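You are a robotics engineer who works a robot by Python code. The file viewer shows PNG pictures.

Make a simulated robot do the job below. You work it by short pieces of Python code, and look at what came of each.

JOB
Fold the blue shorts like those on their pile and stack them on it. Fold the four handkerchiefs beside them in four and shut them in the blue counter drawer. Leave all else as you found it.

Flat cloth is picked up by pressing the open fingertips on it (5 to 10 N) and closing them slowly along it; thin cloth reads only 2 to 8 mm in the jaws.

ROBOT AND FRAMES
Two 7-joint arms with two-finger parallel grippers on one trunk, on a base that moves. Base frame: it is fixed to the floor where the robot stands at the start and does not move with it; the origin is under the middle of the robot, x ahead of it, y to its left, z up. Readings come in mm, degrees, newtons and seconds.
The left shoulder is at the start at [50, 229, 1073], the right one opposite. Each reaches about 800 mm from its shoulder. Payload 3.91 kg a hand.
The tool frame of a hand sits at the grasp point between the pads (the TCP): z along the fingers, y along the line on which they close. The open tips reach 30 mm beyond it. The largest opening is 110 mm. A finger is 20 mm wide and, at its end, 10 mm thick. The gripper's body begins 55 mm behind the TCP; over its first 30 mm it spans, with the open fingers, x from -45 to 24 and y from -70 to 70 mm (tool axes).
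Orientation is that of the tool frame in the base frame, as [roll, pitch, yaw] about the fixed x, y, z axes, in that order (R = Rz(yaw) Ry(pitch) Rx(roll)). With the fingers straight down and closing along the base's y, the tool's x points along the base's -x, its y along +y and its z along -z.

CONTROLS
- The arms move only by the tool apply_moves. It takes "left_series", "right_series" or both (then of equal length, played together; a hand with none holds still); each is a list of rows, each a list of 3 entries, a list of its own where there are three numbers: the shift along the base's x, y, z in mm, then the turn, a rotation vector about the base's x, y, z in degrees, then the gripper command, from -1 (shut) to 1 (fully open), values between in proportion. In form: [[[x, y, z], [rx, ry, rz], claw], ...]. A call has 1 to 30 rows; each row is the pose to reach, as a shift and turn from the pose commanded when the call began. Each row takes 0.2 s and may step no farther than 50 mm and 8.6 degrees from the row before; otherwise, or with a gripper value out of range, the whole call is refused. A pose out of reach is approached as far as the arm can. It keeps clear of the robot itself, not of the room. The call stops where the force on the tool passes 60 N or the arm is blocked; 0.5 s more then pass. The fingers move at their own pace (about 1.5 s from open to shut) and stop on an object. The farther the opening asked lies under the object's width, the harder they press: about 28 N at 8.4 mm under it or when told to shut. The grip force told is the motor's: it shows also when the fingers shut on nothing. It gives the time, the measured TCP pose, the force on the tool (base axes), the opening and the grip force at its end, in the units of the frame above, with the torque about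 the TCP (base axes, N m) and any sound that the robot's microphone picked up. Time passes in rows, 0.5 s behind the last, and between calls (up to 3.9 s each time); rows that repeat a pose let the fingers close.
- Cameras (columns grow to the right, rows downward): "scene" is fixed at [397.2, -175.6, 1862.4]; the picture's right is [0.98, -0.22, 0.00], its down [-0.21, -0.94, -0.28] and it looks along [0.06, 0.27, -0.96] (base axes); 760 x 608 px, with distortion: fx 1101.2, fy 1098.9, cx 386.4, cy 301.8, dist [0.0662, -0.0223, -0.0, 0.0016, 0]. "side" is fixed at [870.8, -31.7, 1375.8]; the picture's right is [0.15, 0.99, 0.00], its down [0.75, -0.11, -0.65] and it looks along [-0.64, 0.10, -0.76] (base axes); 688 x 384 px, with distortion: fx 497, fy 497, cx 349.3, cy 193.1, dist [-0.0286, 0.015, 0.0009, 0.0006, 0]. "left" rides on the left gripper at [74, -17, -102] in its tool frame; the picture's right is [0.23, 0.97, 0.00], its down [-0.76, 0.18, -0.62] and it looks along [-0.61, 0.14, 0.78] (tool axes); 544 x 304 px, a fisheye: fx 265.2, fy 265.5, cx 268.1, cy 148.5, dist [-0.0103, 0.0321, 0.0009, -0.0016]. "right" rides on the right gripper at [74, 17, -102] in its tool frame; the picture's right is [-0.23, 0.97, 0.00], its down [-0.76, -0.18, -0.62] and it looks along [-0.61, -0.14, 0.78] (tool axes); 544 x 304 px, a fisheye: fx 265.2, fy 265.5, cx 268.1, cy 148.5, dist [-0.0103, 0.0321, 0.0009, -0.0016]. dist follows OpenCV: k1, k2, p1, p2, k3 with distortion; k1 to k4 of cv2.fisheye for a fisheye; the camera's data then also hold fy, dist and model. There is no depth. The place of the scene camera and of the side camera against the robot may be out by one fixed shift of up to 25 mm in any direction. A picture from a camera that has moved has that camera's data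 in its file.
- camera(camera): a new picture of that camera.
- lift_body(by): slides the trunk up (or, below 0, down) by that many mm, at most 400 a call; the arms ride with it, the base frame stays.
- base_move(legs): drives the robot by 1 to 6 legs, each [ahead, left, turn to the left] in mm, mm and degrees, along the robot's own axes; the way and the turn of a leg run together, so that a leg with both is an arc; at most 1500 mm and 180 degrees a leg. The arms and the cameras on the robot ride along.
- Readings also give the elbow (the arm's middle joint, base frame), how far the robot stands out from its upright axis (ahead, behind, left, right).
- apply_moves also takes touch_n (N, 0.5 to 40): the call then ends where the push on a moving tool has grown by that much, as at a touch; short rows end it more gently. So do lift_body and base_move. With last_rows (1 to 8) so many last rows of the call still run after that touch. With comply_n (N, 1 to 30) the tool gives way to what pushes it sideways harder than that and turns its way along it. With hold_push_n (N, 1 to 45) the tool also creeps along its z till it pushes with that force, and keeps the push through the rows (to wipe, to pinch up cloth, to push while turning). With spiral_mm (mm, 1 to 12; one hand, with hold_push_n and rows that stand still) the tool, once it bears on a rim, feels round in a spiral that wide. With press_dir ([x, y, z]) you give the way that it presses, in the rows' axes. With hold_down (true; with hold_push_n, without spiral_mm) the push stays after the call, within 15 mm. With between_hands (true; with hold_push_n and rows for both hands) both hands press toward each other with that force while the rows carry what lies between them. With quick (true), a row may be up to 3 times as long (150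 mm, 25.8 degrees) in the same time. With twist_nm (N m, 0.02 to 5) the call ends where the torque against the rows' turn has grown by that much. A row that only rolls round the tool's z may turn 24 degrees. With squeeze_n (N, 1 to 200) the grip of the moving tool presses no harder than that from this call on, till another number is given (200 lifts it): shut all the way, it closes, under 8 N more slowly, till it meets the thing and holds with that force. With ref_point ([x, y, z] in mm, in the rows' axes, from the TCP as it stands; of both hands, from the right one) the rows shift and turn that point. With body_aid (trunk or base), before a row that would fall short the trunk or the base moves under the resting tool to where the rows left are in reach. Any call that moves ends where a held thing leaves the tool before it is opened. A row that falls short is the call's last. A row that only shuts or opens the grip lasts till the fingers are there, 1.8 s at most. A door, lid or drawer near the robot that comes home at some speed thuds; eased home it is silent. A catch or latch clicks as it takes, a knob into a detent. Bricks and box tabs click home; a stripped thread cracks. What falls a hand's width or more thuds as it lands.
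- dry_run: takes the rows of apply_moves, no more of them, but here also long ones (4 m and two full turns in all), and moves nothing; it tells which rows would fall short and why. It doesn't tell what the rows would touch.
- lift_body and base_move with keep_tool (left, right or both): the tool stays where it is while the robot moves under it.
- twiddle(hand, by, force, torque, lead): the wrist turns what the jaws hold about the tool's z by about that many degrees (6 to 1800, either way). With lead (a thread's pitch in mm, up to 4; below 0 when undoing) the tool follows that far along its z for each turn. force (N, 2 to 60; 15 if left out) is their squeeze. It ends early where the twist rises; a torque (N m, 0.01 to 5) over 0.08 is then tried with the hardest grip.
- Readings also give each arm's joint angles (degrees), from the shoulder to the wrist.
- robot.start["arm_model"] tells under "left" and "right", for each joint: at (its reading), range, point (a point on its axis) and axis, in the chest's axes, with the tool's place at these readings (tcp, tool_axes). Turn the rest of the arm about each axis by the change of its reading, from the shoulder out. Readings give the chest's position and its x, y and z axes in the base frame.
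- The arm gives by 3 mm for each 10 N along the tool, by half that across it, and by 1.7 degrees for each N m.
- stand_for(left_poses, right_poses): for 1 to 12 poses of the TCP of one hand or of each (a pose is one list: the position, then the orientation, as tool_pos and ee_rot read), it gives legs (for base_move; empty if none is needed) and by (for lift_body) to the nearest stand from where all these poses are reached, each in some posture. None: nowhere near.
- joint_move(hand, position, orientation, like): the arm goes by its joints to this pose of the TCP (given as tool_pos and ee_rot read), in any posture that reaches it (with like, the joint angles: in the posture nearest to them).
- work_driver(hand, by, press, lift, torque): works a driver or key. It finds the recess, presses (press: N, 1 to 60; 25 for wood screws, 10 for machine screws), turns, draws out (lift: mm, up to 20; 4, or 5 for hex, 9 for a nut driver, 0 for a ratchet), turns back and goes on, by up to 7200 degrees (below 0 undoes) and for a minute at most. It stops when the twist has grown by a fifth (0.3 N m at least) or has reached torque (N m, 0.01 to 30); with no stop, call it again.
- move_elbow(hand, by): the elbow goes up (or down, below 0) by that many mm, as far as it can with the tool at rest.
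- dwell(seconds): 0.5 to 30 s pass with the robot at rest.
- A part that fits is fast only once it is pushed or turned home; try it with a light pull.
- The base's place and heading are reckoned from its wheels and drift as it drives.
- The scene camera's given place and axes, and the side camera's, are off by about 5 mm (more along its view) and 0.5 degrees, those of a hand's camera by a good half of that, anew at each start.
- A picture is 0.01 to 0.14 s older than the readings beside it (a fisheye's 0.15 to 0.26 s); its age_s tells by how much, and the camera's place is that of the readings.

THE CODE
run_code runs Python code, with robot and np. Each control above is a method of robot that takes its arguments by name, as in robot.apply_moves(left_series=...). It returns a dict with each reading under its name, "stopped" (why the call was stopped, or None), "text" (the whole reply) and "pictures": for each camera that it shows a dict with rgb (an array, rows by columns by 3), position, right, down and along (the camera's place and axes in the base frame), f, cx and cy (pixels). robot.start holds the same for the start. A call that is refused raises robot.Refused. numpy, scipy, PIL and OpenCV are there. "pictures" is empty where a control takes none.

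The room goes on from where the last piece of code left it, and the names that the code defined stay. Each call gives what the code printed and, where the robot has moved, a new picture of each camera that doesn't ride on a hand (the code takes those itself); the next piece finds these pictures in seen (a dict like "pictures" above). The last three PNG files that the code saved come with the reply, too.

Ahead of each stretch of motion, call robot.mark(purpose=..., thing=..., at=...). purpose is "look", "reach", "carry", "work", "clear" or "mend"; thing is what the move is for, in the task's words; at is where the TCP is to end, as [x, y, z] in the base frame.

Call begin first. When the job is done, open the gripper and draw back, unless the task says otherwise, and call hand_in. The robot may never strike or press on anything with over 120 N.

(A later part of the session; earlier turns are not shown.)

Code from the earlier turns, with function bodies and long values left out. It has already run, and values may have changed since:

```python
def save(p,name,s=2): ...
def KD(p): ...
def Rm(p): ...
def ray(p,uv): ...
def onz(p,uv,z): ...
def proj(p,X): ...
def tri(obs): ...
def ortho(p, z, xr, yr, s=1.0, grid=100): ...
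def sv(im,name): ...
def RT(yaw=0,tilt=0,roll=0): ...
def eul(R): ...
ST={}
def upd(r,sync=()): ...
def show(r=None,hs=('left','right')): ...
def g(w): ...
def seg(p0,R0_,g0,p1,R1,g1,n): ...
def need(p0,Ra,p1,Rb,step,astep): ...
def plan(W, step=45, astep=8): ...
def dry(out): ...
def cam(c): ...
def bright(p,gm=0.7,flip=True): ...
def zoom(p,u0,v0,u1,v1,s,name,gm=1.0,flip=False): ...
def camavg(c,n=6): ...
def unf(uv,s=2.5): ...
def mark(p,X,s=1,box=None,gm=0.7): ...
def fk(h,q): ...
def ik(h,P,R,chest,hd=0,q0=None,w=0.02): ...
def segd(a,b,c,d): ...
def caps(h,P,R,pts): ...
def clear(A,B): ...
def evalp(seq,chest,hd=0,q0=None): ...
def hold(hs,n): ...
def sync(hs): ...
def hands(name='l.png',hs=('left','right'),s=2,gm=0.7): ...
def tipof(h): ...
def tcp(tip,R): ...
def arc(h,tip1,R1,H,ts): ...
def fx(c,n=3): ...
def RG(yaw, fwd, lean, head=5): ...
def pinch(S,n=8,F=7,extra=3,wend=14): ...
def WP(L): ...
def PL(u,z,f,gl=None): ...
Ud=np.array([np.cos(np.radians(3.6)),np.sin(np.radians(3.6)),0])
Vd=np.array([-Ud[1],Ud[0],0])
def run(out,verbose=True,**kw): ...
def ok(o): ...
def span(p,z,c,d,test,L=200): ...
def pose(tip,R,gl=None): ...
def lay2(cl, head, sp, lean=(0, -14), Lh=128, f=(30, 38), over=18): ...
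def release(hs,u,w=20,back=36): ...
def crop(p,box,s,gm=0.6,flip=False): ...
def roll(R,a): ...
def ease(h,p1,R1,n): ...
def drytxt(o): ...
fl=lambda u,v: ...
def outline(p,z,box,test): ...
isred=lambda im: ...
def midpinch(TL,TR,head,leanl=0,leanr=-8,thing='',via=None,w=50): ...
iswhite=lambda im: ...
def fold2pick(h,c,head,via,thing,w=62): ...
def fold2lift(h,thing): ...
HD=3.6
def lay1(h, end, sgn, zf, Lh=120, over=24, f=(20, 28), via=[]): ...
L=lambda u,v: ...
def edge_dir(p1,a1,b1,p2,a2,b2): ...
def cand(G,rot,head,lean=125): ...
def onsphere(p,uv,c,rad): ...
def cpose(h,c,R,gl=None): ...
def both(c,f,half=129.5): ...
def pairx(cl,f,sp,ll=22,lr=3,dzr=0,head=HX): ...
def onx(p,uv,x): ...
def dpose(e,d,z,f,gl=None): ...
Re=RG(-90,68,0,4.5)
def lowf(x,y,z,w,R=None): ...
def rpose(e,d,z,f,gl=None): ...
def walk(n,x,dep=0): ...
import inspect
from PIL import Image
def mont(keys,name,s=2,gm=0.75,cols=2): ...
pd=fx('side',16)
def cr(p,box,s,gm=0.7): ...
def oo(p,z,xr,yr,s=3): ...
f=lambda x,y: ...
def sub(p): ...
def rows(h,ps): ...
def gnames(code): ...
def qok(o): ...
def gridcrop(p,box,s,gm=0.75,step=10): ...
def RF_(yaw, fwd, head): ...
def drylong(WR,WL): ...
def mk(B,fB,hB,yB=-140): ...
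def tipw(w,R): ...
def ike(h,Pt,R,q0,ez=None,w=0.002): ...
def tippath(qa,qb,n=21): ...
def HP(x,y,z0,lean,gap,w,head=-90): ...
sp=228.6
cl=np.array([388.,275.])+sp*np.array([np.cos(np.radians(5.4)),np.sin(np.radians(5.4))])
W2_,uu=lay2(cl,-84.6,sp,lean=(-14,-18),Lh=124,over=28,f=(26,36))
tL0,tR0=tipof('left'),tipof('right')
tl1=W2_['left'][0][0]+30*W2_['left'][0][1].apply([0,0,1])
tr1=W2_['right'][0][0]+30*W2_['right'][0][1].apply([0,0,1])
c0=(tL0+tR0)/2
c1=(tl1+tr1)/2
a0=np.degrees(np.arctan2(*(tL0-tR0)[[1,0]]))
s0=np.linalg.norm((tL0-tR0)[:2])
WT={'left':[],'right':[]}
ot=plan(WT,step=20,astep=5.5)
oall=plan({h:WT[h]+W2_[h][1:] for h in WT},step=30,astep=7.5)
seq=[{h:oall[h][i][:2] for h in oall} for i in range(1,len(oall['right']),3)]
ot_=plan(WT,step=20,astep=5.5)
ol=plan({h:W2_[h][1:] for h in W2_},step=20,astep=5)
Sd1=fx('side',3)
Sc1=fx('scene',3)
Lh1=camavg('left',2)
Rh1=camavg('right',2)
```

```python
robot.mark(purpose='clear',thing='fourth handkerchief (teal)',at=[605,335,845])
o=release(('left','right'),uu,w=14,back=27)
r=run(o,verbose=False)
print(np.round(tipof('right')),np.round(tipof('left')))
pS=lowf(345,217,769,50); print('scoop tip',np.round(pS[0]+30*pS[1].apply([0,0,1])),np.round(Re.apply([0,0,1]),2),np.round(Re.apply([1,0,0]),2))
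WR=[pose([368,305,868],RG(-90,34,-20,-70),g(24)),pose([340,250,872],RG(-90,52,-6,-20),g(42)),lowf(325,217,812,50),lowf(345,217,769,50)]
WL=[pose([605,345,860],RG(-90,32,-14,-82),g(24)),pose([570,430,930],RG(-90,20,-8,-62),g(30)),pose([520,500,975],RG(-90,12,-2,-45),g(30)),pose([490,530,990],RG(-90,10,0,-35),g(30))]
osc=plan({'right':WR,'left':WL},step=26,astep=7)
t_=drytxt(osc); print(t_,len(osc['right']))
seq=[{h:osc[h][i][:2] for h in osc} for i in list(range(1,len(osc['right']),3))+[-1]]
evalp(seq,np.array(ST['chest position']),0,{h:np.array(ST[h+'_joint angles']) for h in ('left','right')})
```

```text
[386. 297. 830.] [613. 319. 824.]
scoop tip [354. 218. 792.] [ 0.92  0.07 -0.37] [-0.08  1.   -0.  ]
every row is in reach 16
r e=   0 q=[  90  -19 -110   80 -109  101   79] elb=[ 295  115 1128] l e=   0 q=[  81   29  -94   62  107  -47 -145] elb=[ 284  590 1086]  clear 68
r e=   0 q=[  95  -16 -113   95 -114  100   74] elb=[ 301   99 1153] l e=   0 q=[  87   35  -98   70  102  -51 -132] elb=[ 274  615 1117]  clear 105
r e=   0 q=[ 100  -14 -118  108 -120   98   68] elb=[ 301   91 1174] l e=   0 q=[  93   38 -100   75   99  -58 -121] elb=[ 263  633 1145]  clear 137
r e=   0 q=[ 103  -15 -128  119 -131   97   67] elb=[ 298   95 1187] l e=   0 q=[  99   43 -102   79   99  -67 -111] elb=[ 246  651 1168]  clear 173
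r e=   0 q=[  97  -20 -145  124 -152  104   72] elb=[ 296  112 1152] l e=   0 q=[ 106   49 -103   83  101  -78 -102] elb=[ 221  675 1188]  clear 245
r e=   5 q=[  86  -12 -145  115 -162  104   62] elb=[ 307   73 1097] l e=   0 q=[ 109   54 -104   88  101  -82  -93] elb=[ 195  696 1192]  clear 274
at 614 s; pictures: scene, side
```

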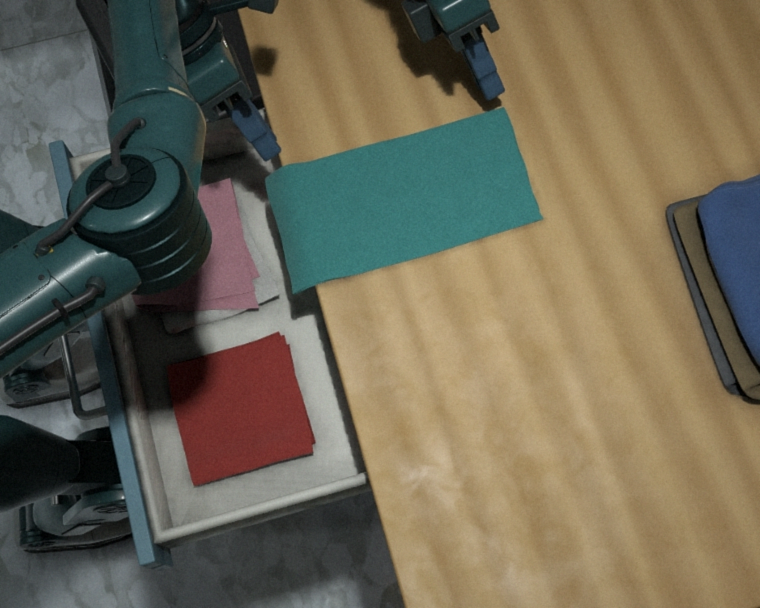

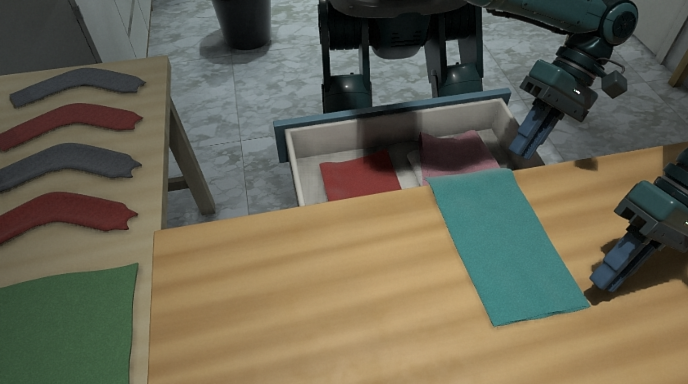

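```python
WR=[pose([372,305,868],RG(-90,34,-20,-70),g(24)),pose([352,250,878],RG(-90,52,-6,-20),g(42)),lowf(342,218,818,50),lowf(345,217,769,50)]
osc=plan({'right':WR,'left':WL},step=26,astep=7)
t_=drytxt(osc); print(t_)
if 'every row' in t_:
    robot.mark(purpose='reach',thing='fourth handkerchief (teal), end of the strip',at=[326,216,803])
    r=run(osc); print(r['right_joint angles'])
    Sd1=fx('side',3); Sc1=fx('scene',3); Rh1=camavg('right',3)
    sv(ortho(Sc1,802,(300,690),(80,400),s=2.6,grid=50),'a.png')
    mont([Rh1],'c.png',s=2.6,cols=1,gm=0.8)
```

```text
every row is in reach
right pos [326.2, 214.7, 800.3] rot [112.2, 0.5, 94.4] F [-0.8, -0.6, -1.4] w 50.1 gf 0.0 elb [307.1, 74.0, 1095.2]
left pos [485.6, 533.5, 1016.5] rot [169.7, 0.1, 54.9] F [-0.2, -0.4, 0.2] w 31.1 gf 0.0 elb [193.9, 695.9, 1196.2]
  > left joints allow a turn about the tool's z of: [80.0, -270.0]
  > right joints allow a turn about the tool's z of: [110.0, -230.0]
  > stops so far: 1
[86.0, -12.3, -146.5, 115.2, -162.9, 103.4, 62.8]
 [232. 282. 855.] [ 0.71 -0.56 -0.42]
at 618 s; pictures: scene, side, a.png, c.png
```

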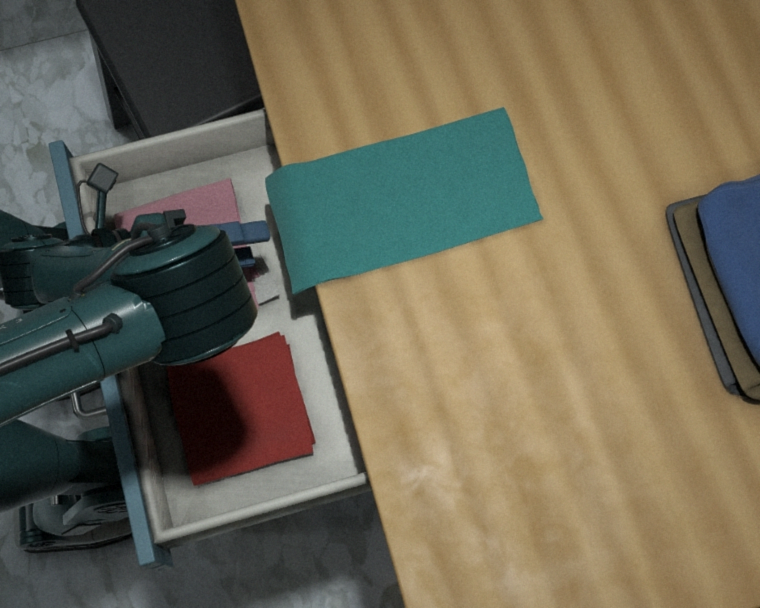

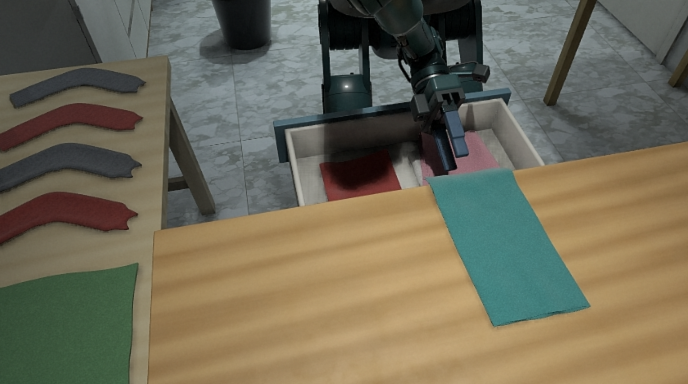

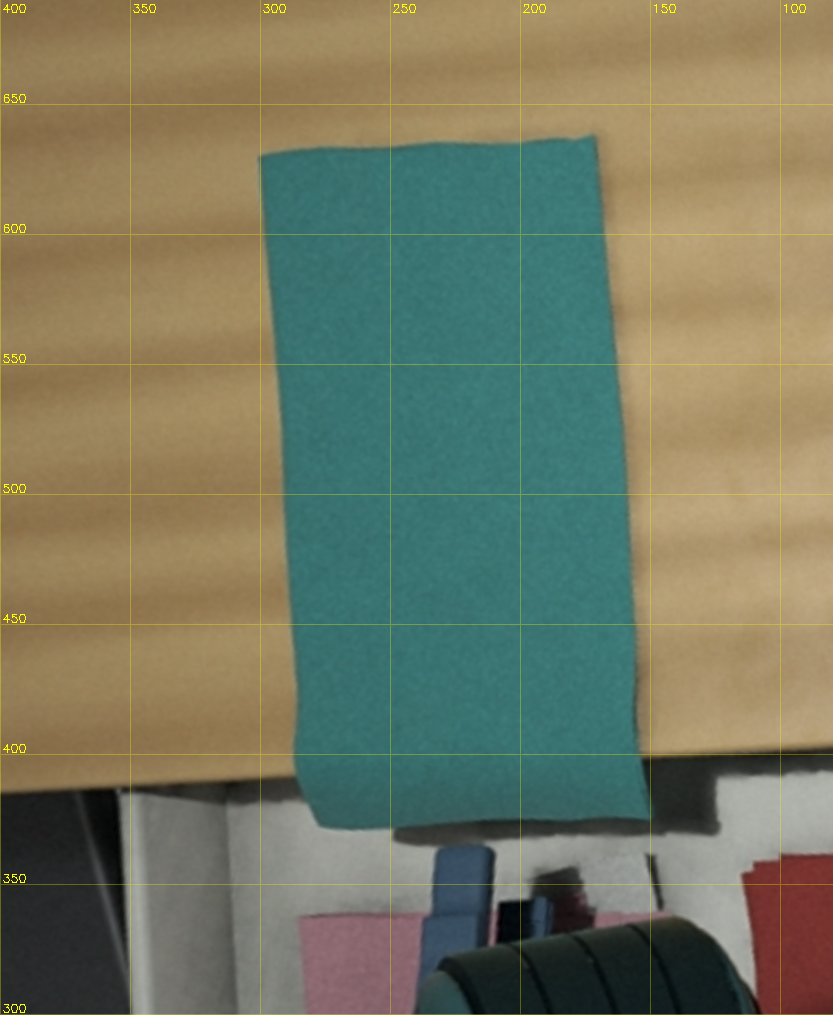

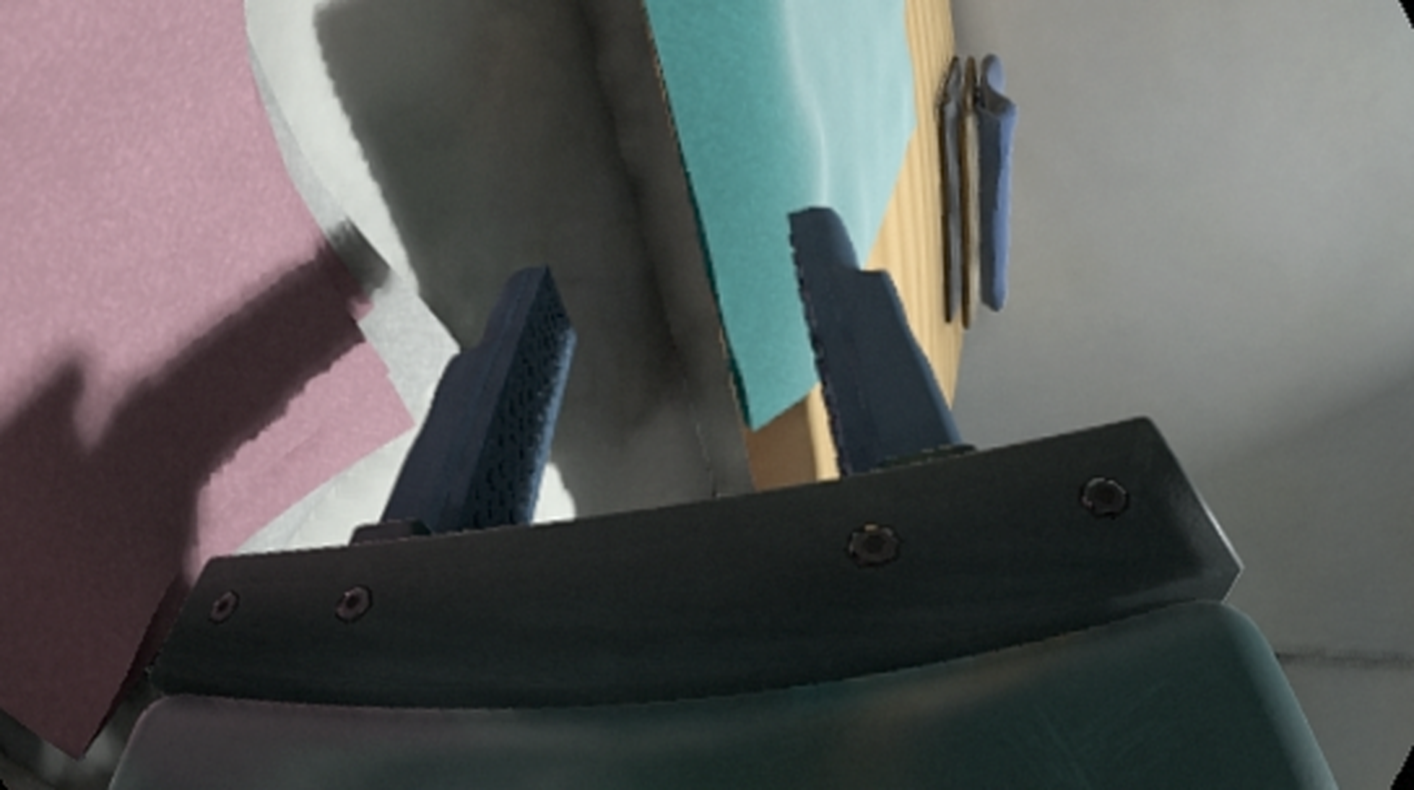

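```python
robot.mark(purpose='reach',thing='fourth handkerchief (teal), end of the strip',at=[366,218,815])
W=[lowf(389,220,768,52),lowf(388,220,799,42)]
o=plan({'right':W},step=11)
cl_=[lowf(390,220,801.5,32),lowf(391.5,220,803,22),lowf(392.5,220,803,14)]
pe=lowf(392.5,220,803,4)
o['right']+=cl_+[(pe[0],pe[1],-1.0)]*4
assert ok(o)
r=run(o)
Sd1=fx('side',3); Rh1=camavg('right',3)
mont([Rh1],'c.png',s=2.6,cols=1,gm=0.8)
Image.fromarray(gridcrop(Sd1,(400,110,560,240),7)).save('b.png')
```

```text
right pos [366.4, 217.5, 816.9] rot [111.3, 0.3, 94.3] F [0.5, -1.8, 7.1] w 2.5 gf 27.6 elb [312.0, 61.0, 1120.3]
  > right joints allow a turn about the tool's z of: [110.0, -230.0]
  > stops so far: 1
 [272. 285. 870.] [ 0.72 -0.56 -0.41]
at 621 s; pictures: scene, side, c.png, b.png
```

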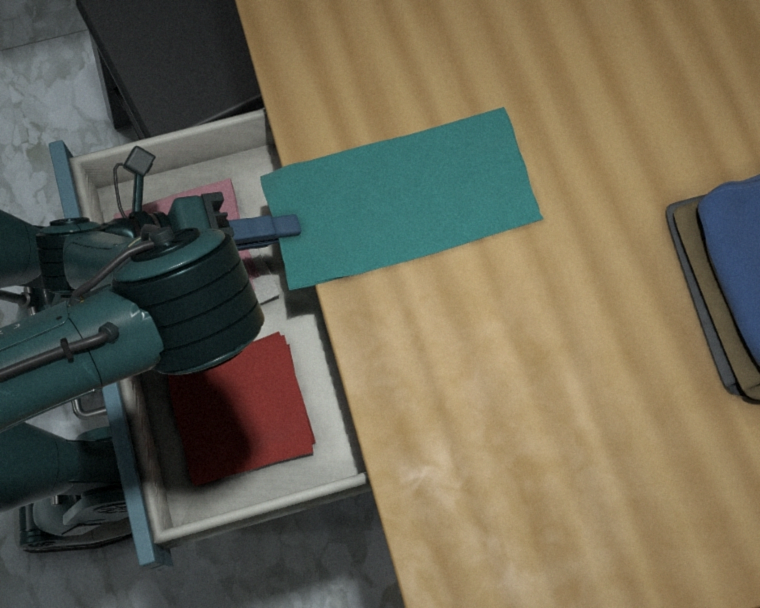

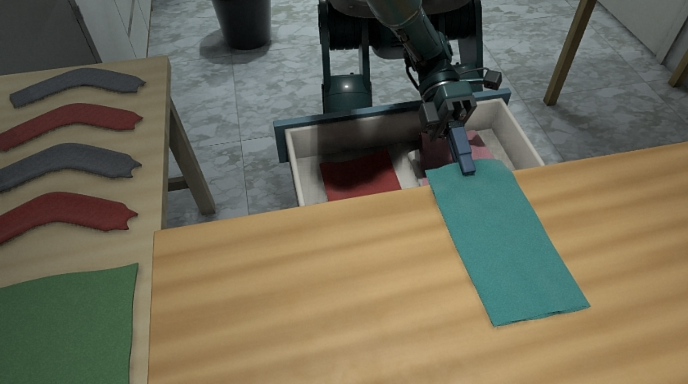

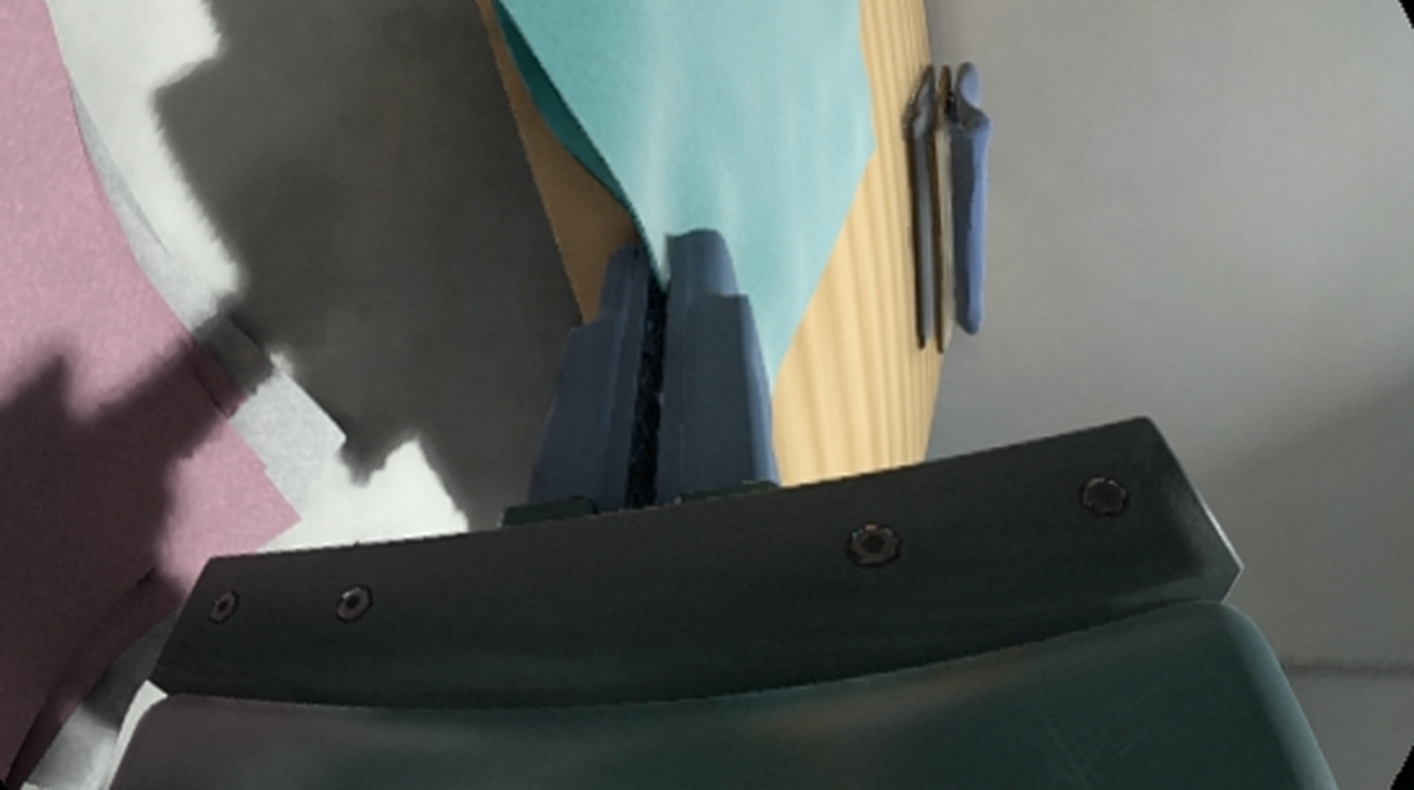

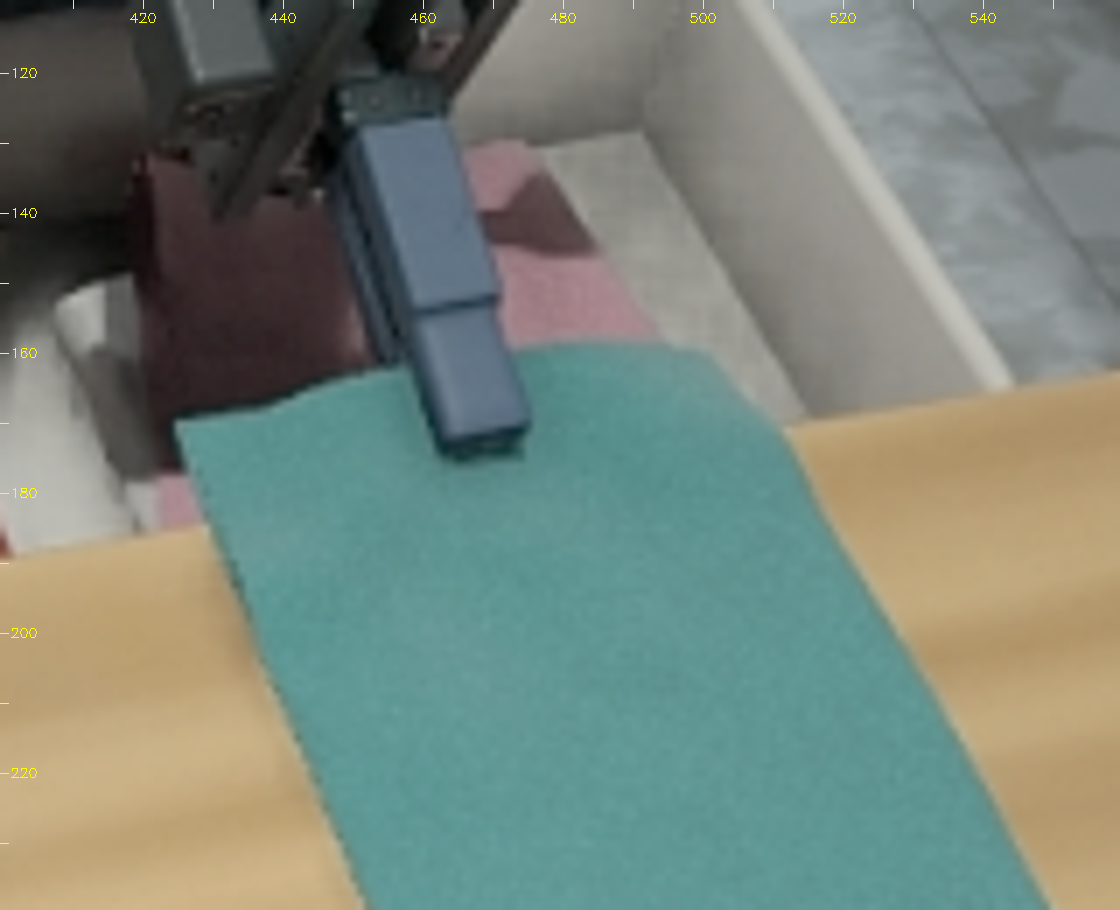

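```python
print(HD,Ud,Vd)
for fn_ in (dpose,rpose):
    p,R,_=fn_(np.array([300.,100.,700.]),50,100,30); print(np.round(p+30*R.apply([0,0,1]),1),np.round(R.apply([0,0,1]),2),np.round(R.apply([1,0,0]),2))
sv(ortho(Sc1,694,(170,420),(-70,200),s=3.5,grid=20),'a.png')
sv(ortho(pd,694,(170,420),(-70,200),s=3.5,grid=20),'b.png')
```

```text
3.6 [0.99802673 0.06279052 0.        ] [-0.06279052  0.99802673  0.        ]
[303.1  50.1 800. ] [ 0.03 -0.5  -0.87] [-1.   -0.06  0.  ]
[296.9 149.9 800. ] [-0.03  0.5  -0.87] [-1.   -0.06  0.  ]
at 621 s; pictures: a.png, b.png
```

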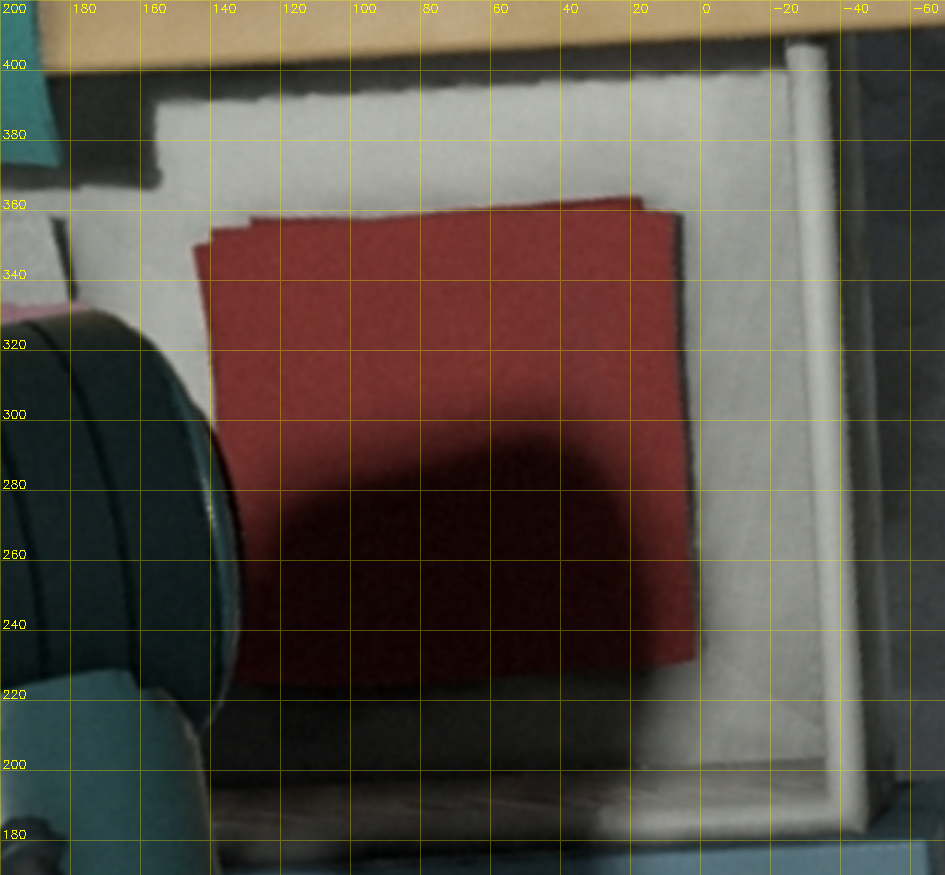

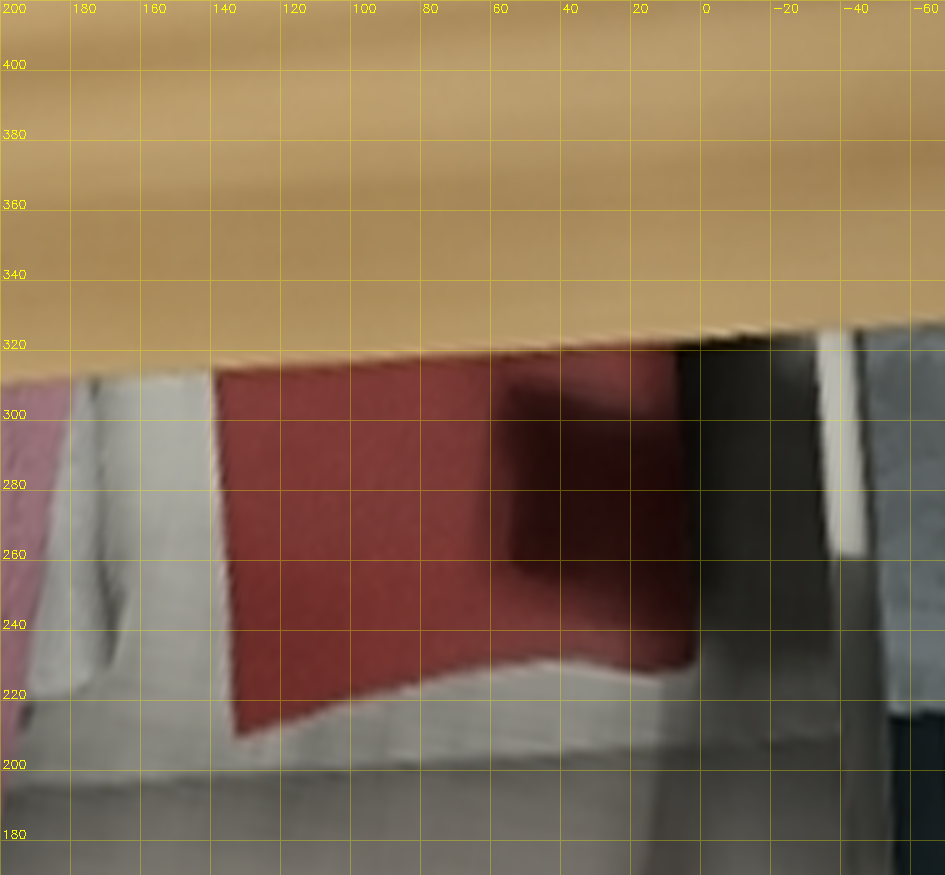

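```python
e0=np.array([289.,131.,694.])
W=[pose([394,220,822],RG(-90,64,0,4.5),-1.0),pose([430,222,905],RG(-90,42,0,4.5)),pose([470,220,1000],RG(-90,20,0,4.5)),pose([470,205,1062],RG(-80,8,0,4.5)),
   pose([370,165,1062],RT(-35,4,0)),dpose(e0,-6,335,-10),dpose(e0,-2,268,-23)]
o=plan({'right':W},step=30,astep=7)
print(len(o['right']),drytxt(o))
ST1=[dpose(e0,*a_) for a_ in [(-2,249,-25),(22,234,-19),(62,218,-9),(103,186,1),(130,140,10),(128,112,18),(80,92,26),(48,64,31),(26,34,35),(20,14,37)]]
print(robot.dry_run(right_series=rows('right',[(p,R,-1.0) for p,R,_ in W+ST1]))['text'])
```

```text
27 every row is in reach
every row is in reach
at 621 s; pictures: scene, side
```

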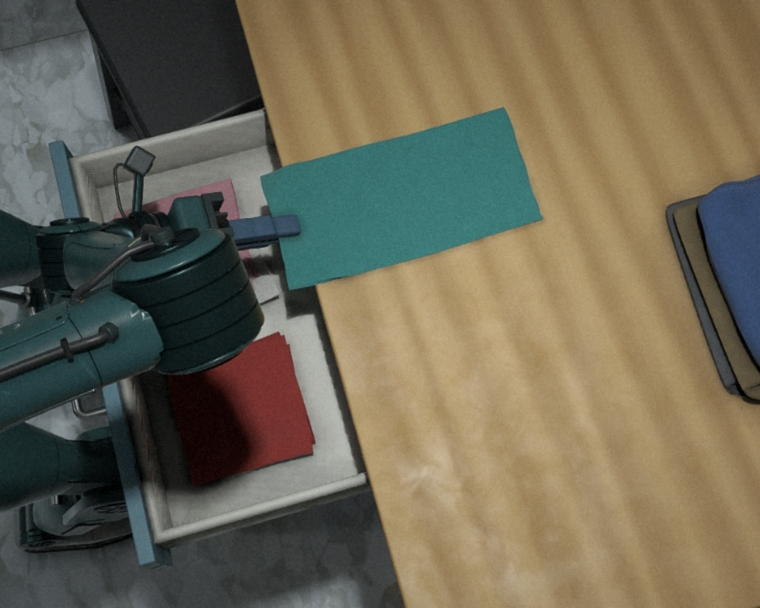

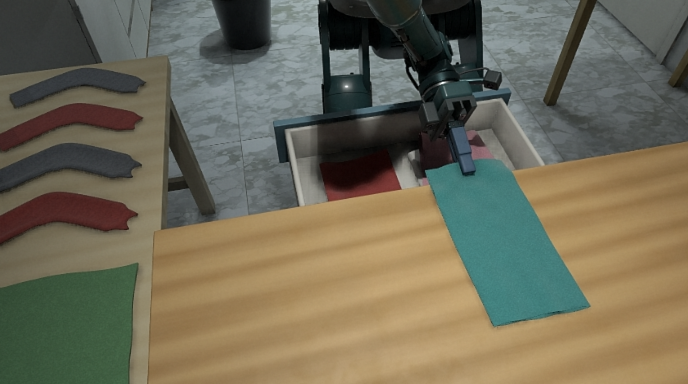

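```python
robot.mark(purpose='carry',thing='fourth handkerchief (teal), to the drawer',at=[289,121,990])
r=run(o); print(r['right_joint angles'])
for i in range(6): cam('right')
Sd1=fx('side',3); Sc1=fx('scene',2); Rh1=camavg('right',2); Lh1=camavg('left',2)
Image.fromarray(gridcrop(Sd1,(300,20,500,220),5)).save('b.png')
mont([Lh1,Rh1],'c.png',s=2.4,cols=1,gm=0.8)
```

```text
right pos [288.5, 120.6, 986.4] rot [157.3, 0.5, -175.8] F [0.4, -0.2, -0.3] w 2.2 gf 27.6 elb [202.8, -240.0, 1178.0]
  > right joints allow a turn about the tool's z of: [300.0, -60.0]
  > stops so far: 1
[104.0, 53.3, -99.0, 130.8, -75.2, 64.6, -109.5]
 [ 500.  612. 1113.] [-0.13 -0.66 -0.74]
 [ 216.   92. 1088.] [ 0.6   0.21 -0.77]
at 628 s; pictures: scene, side, b.png, c.png
```

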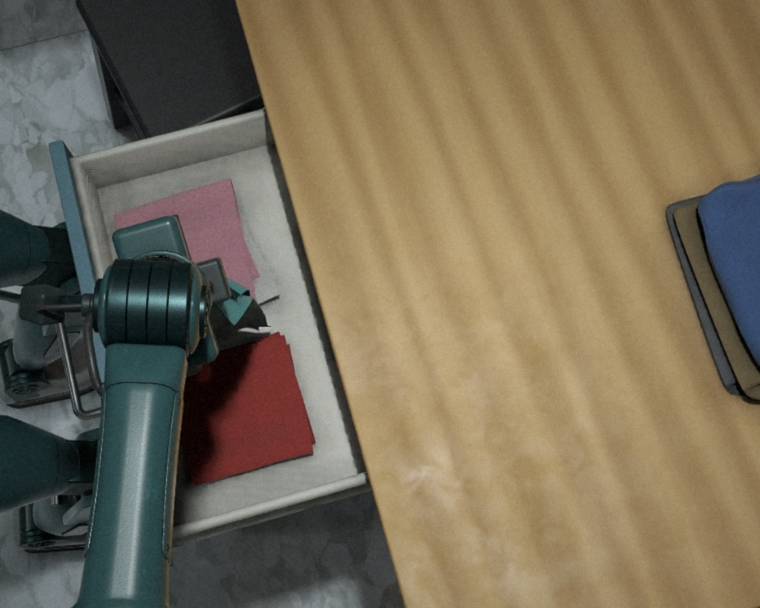

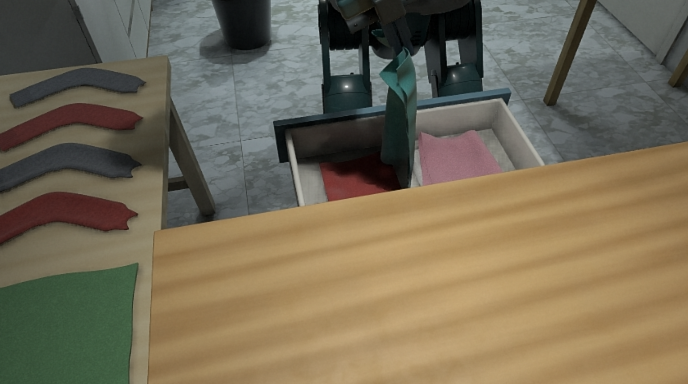

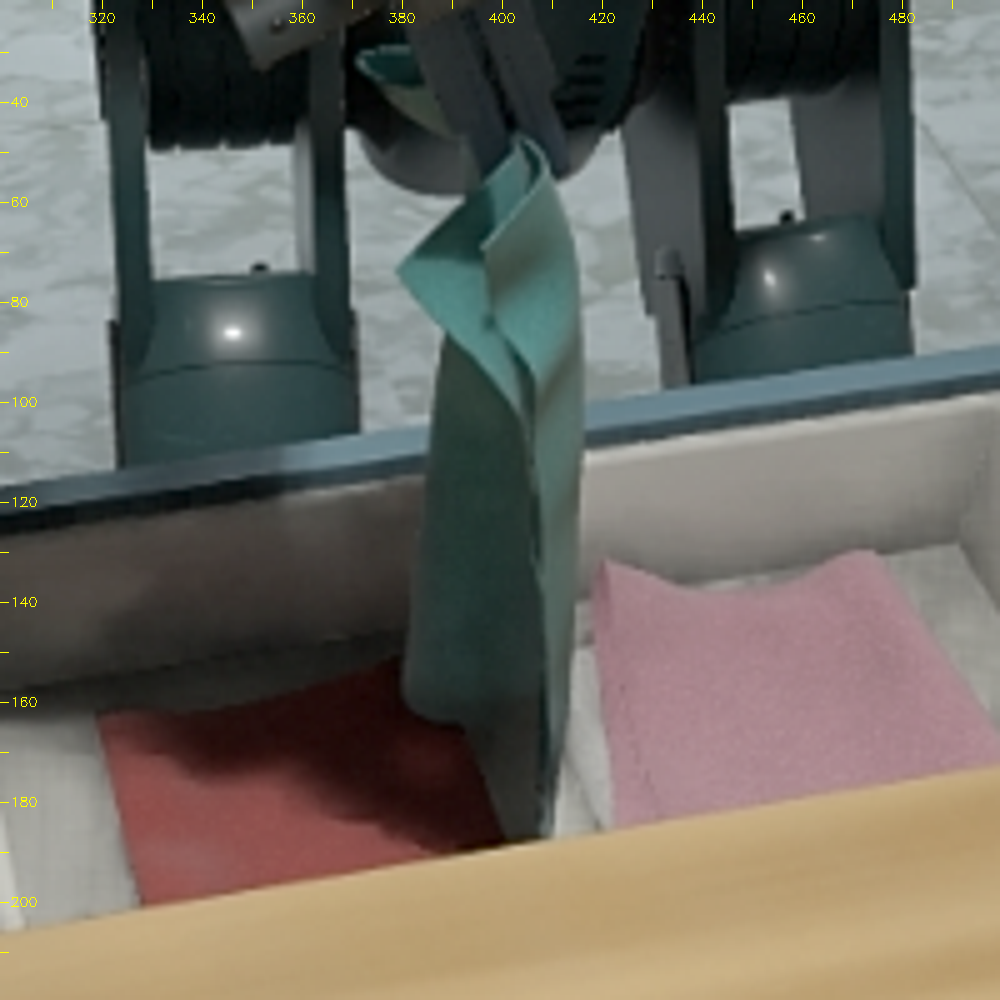

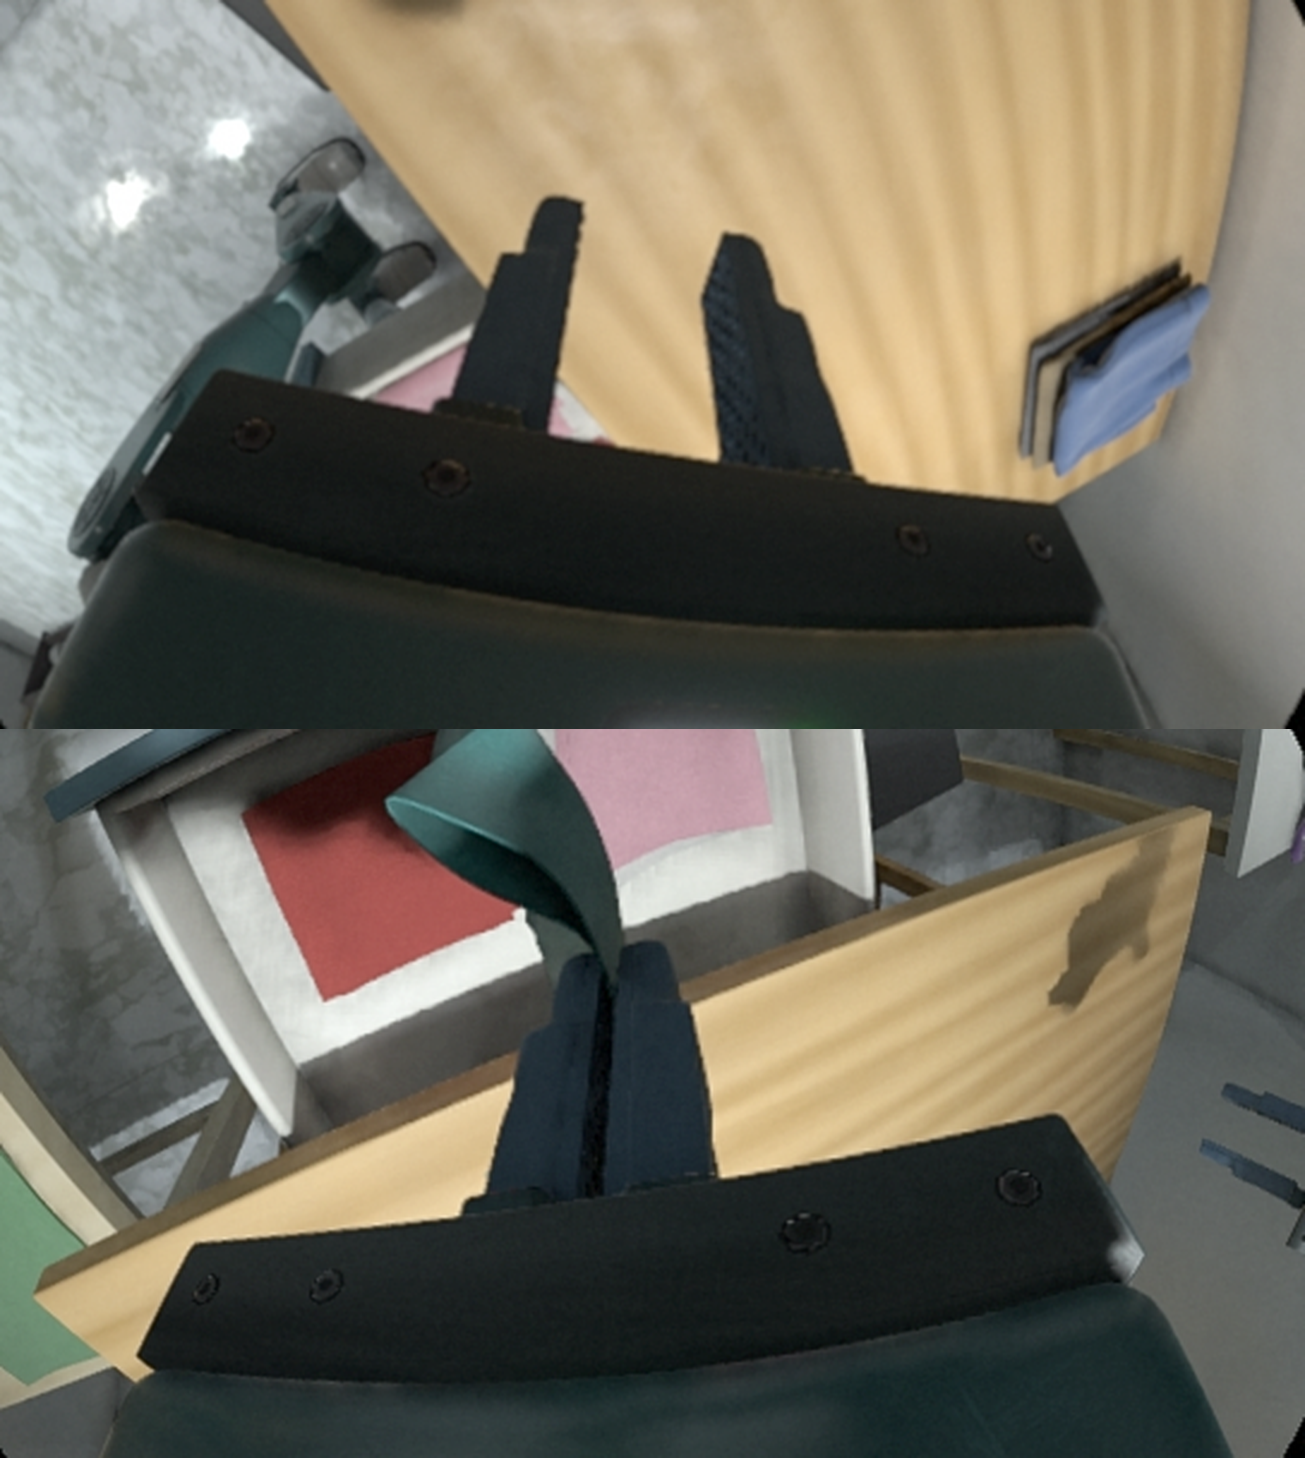

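```python
W=[dpose(e0,*a_) for a_ in [(0,249,-25),(22,235,-19),(62,219,-9),(103,187,1),(130,142,10),(129,116,18)]]
o=plan({'right':W},step=17,astep=5); assert ok(o)
robot.mark(purpose='work',thing='fourth handkerchief (teal), second fold in the drawer',at=[297,11,839])
r=run(o)
Sd1=fx('side',3); Sc1=fx('scene',3); Rh1=camavg('right',3)
Image.fromarray(gridcrop(Sd1,(270,60,470,230),5)).save('b.png')
mont([Rh1],'c.png',s=2.6,cols=1,gm=0.7)
A_=np.array(ortho(Sc1,700,(180,410),(-60,220),s=3,grid=20)); B_=np.array(ortho(Rh1,700,(180,410),(-60,220),s=3,grid=20))
Image.fromarray((((np.hstack([A_,B_])/255.)**0.7)*255).astype(np.uint8)).save('a.png')
```

```text
right pos [296.3, 10.6, 835.6] rot [-161.8, -0.2, -175.8] F [-0.5, 0.3, 0.7] w 2.2 gf 27.9 elb [249.0, -198.0, 1145.9]
  > right joints allow a turn about the tool's z of: [280.0, -70.0]
  > stops so far: 1
 [220.  54. 929.] [ 0.63 -0.33 -0.7 ]
at 632 s; pictures: scene, side, b.png, c.png, a.png
```

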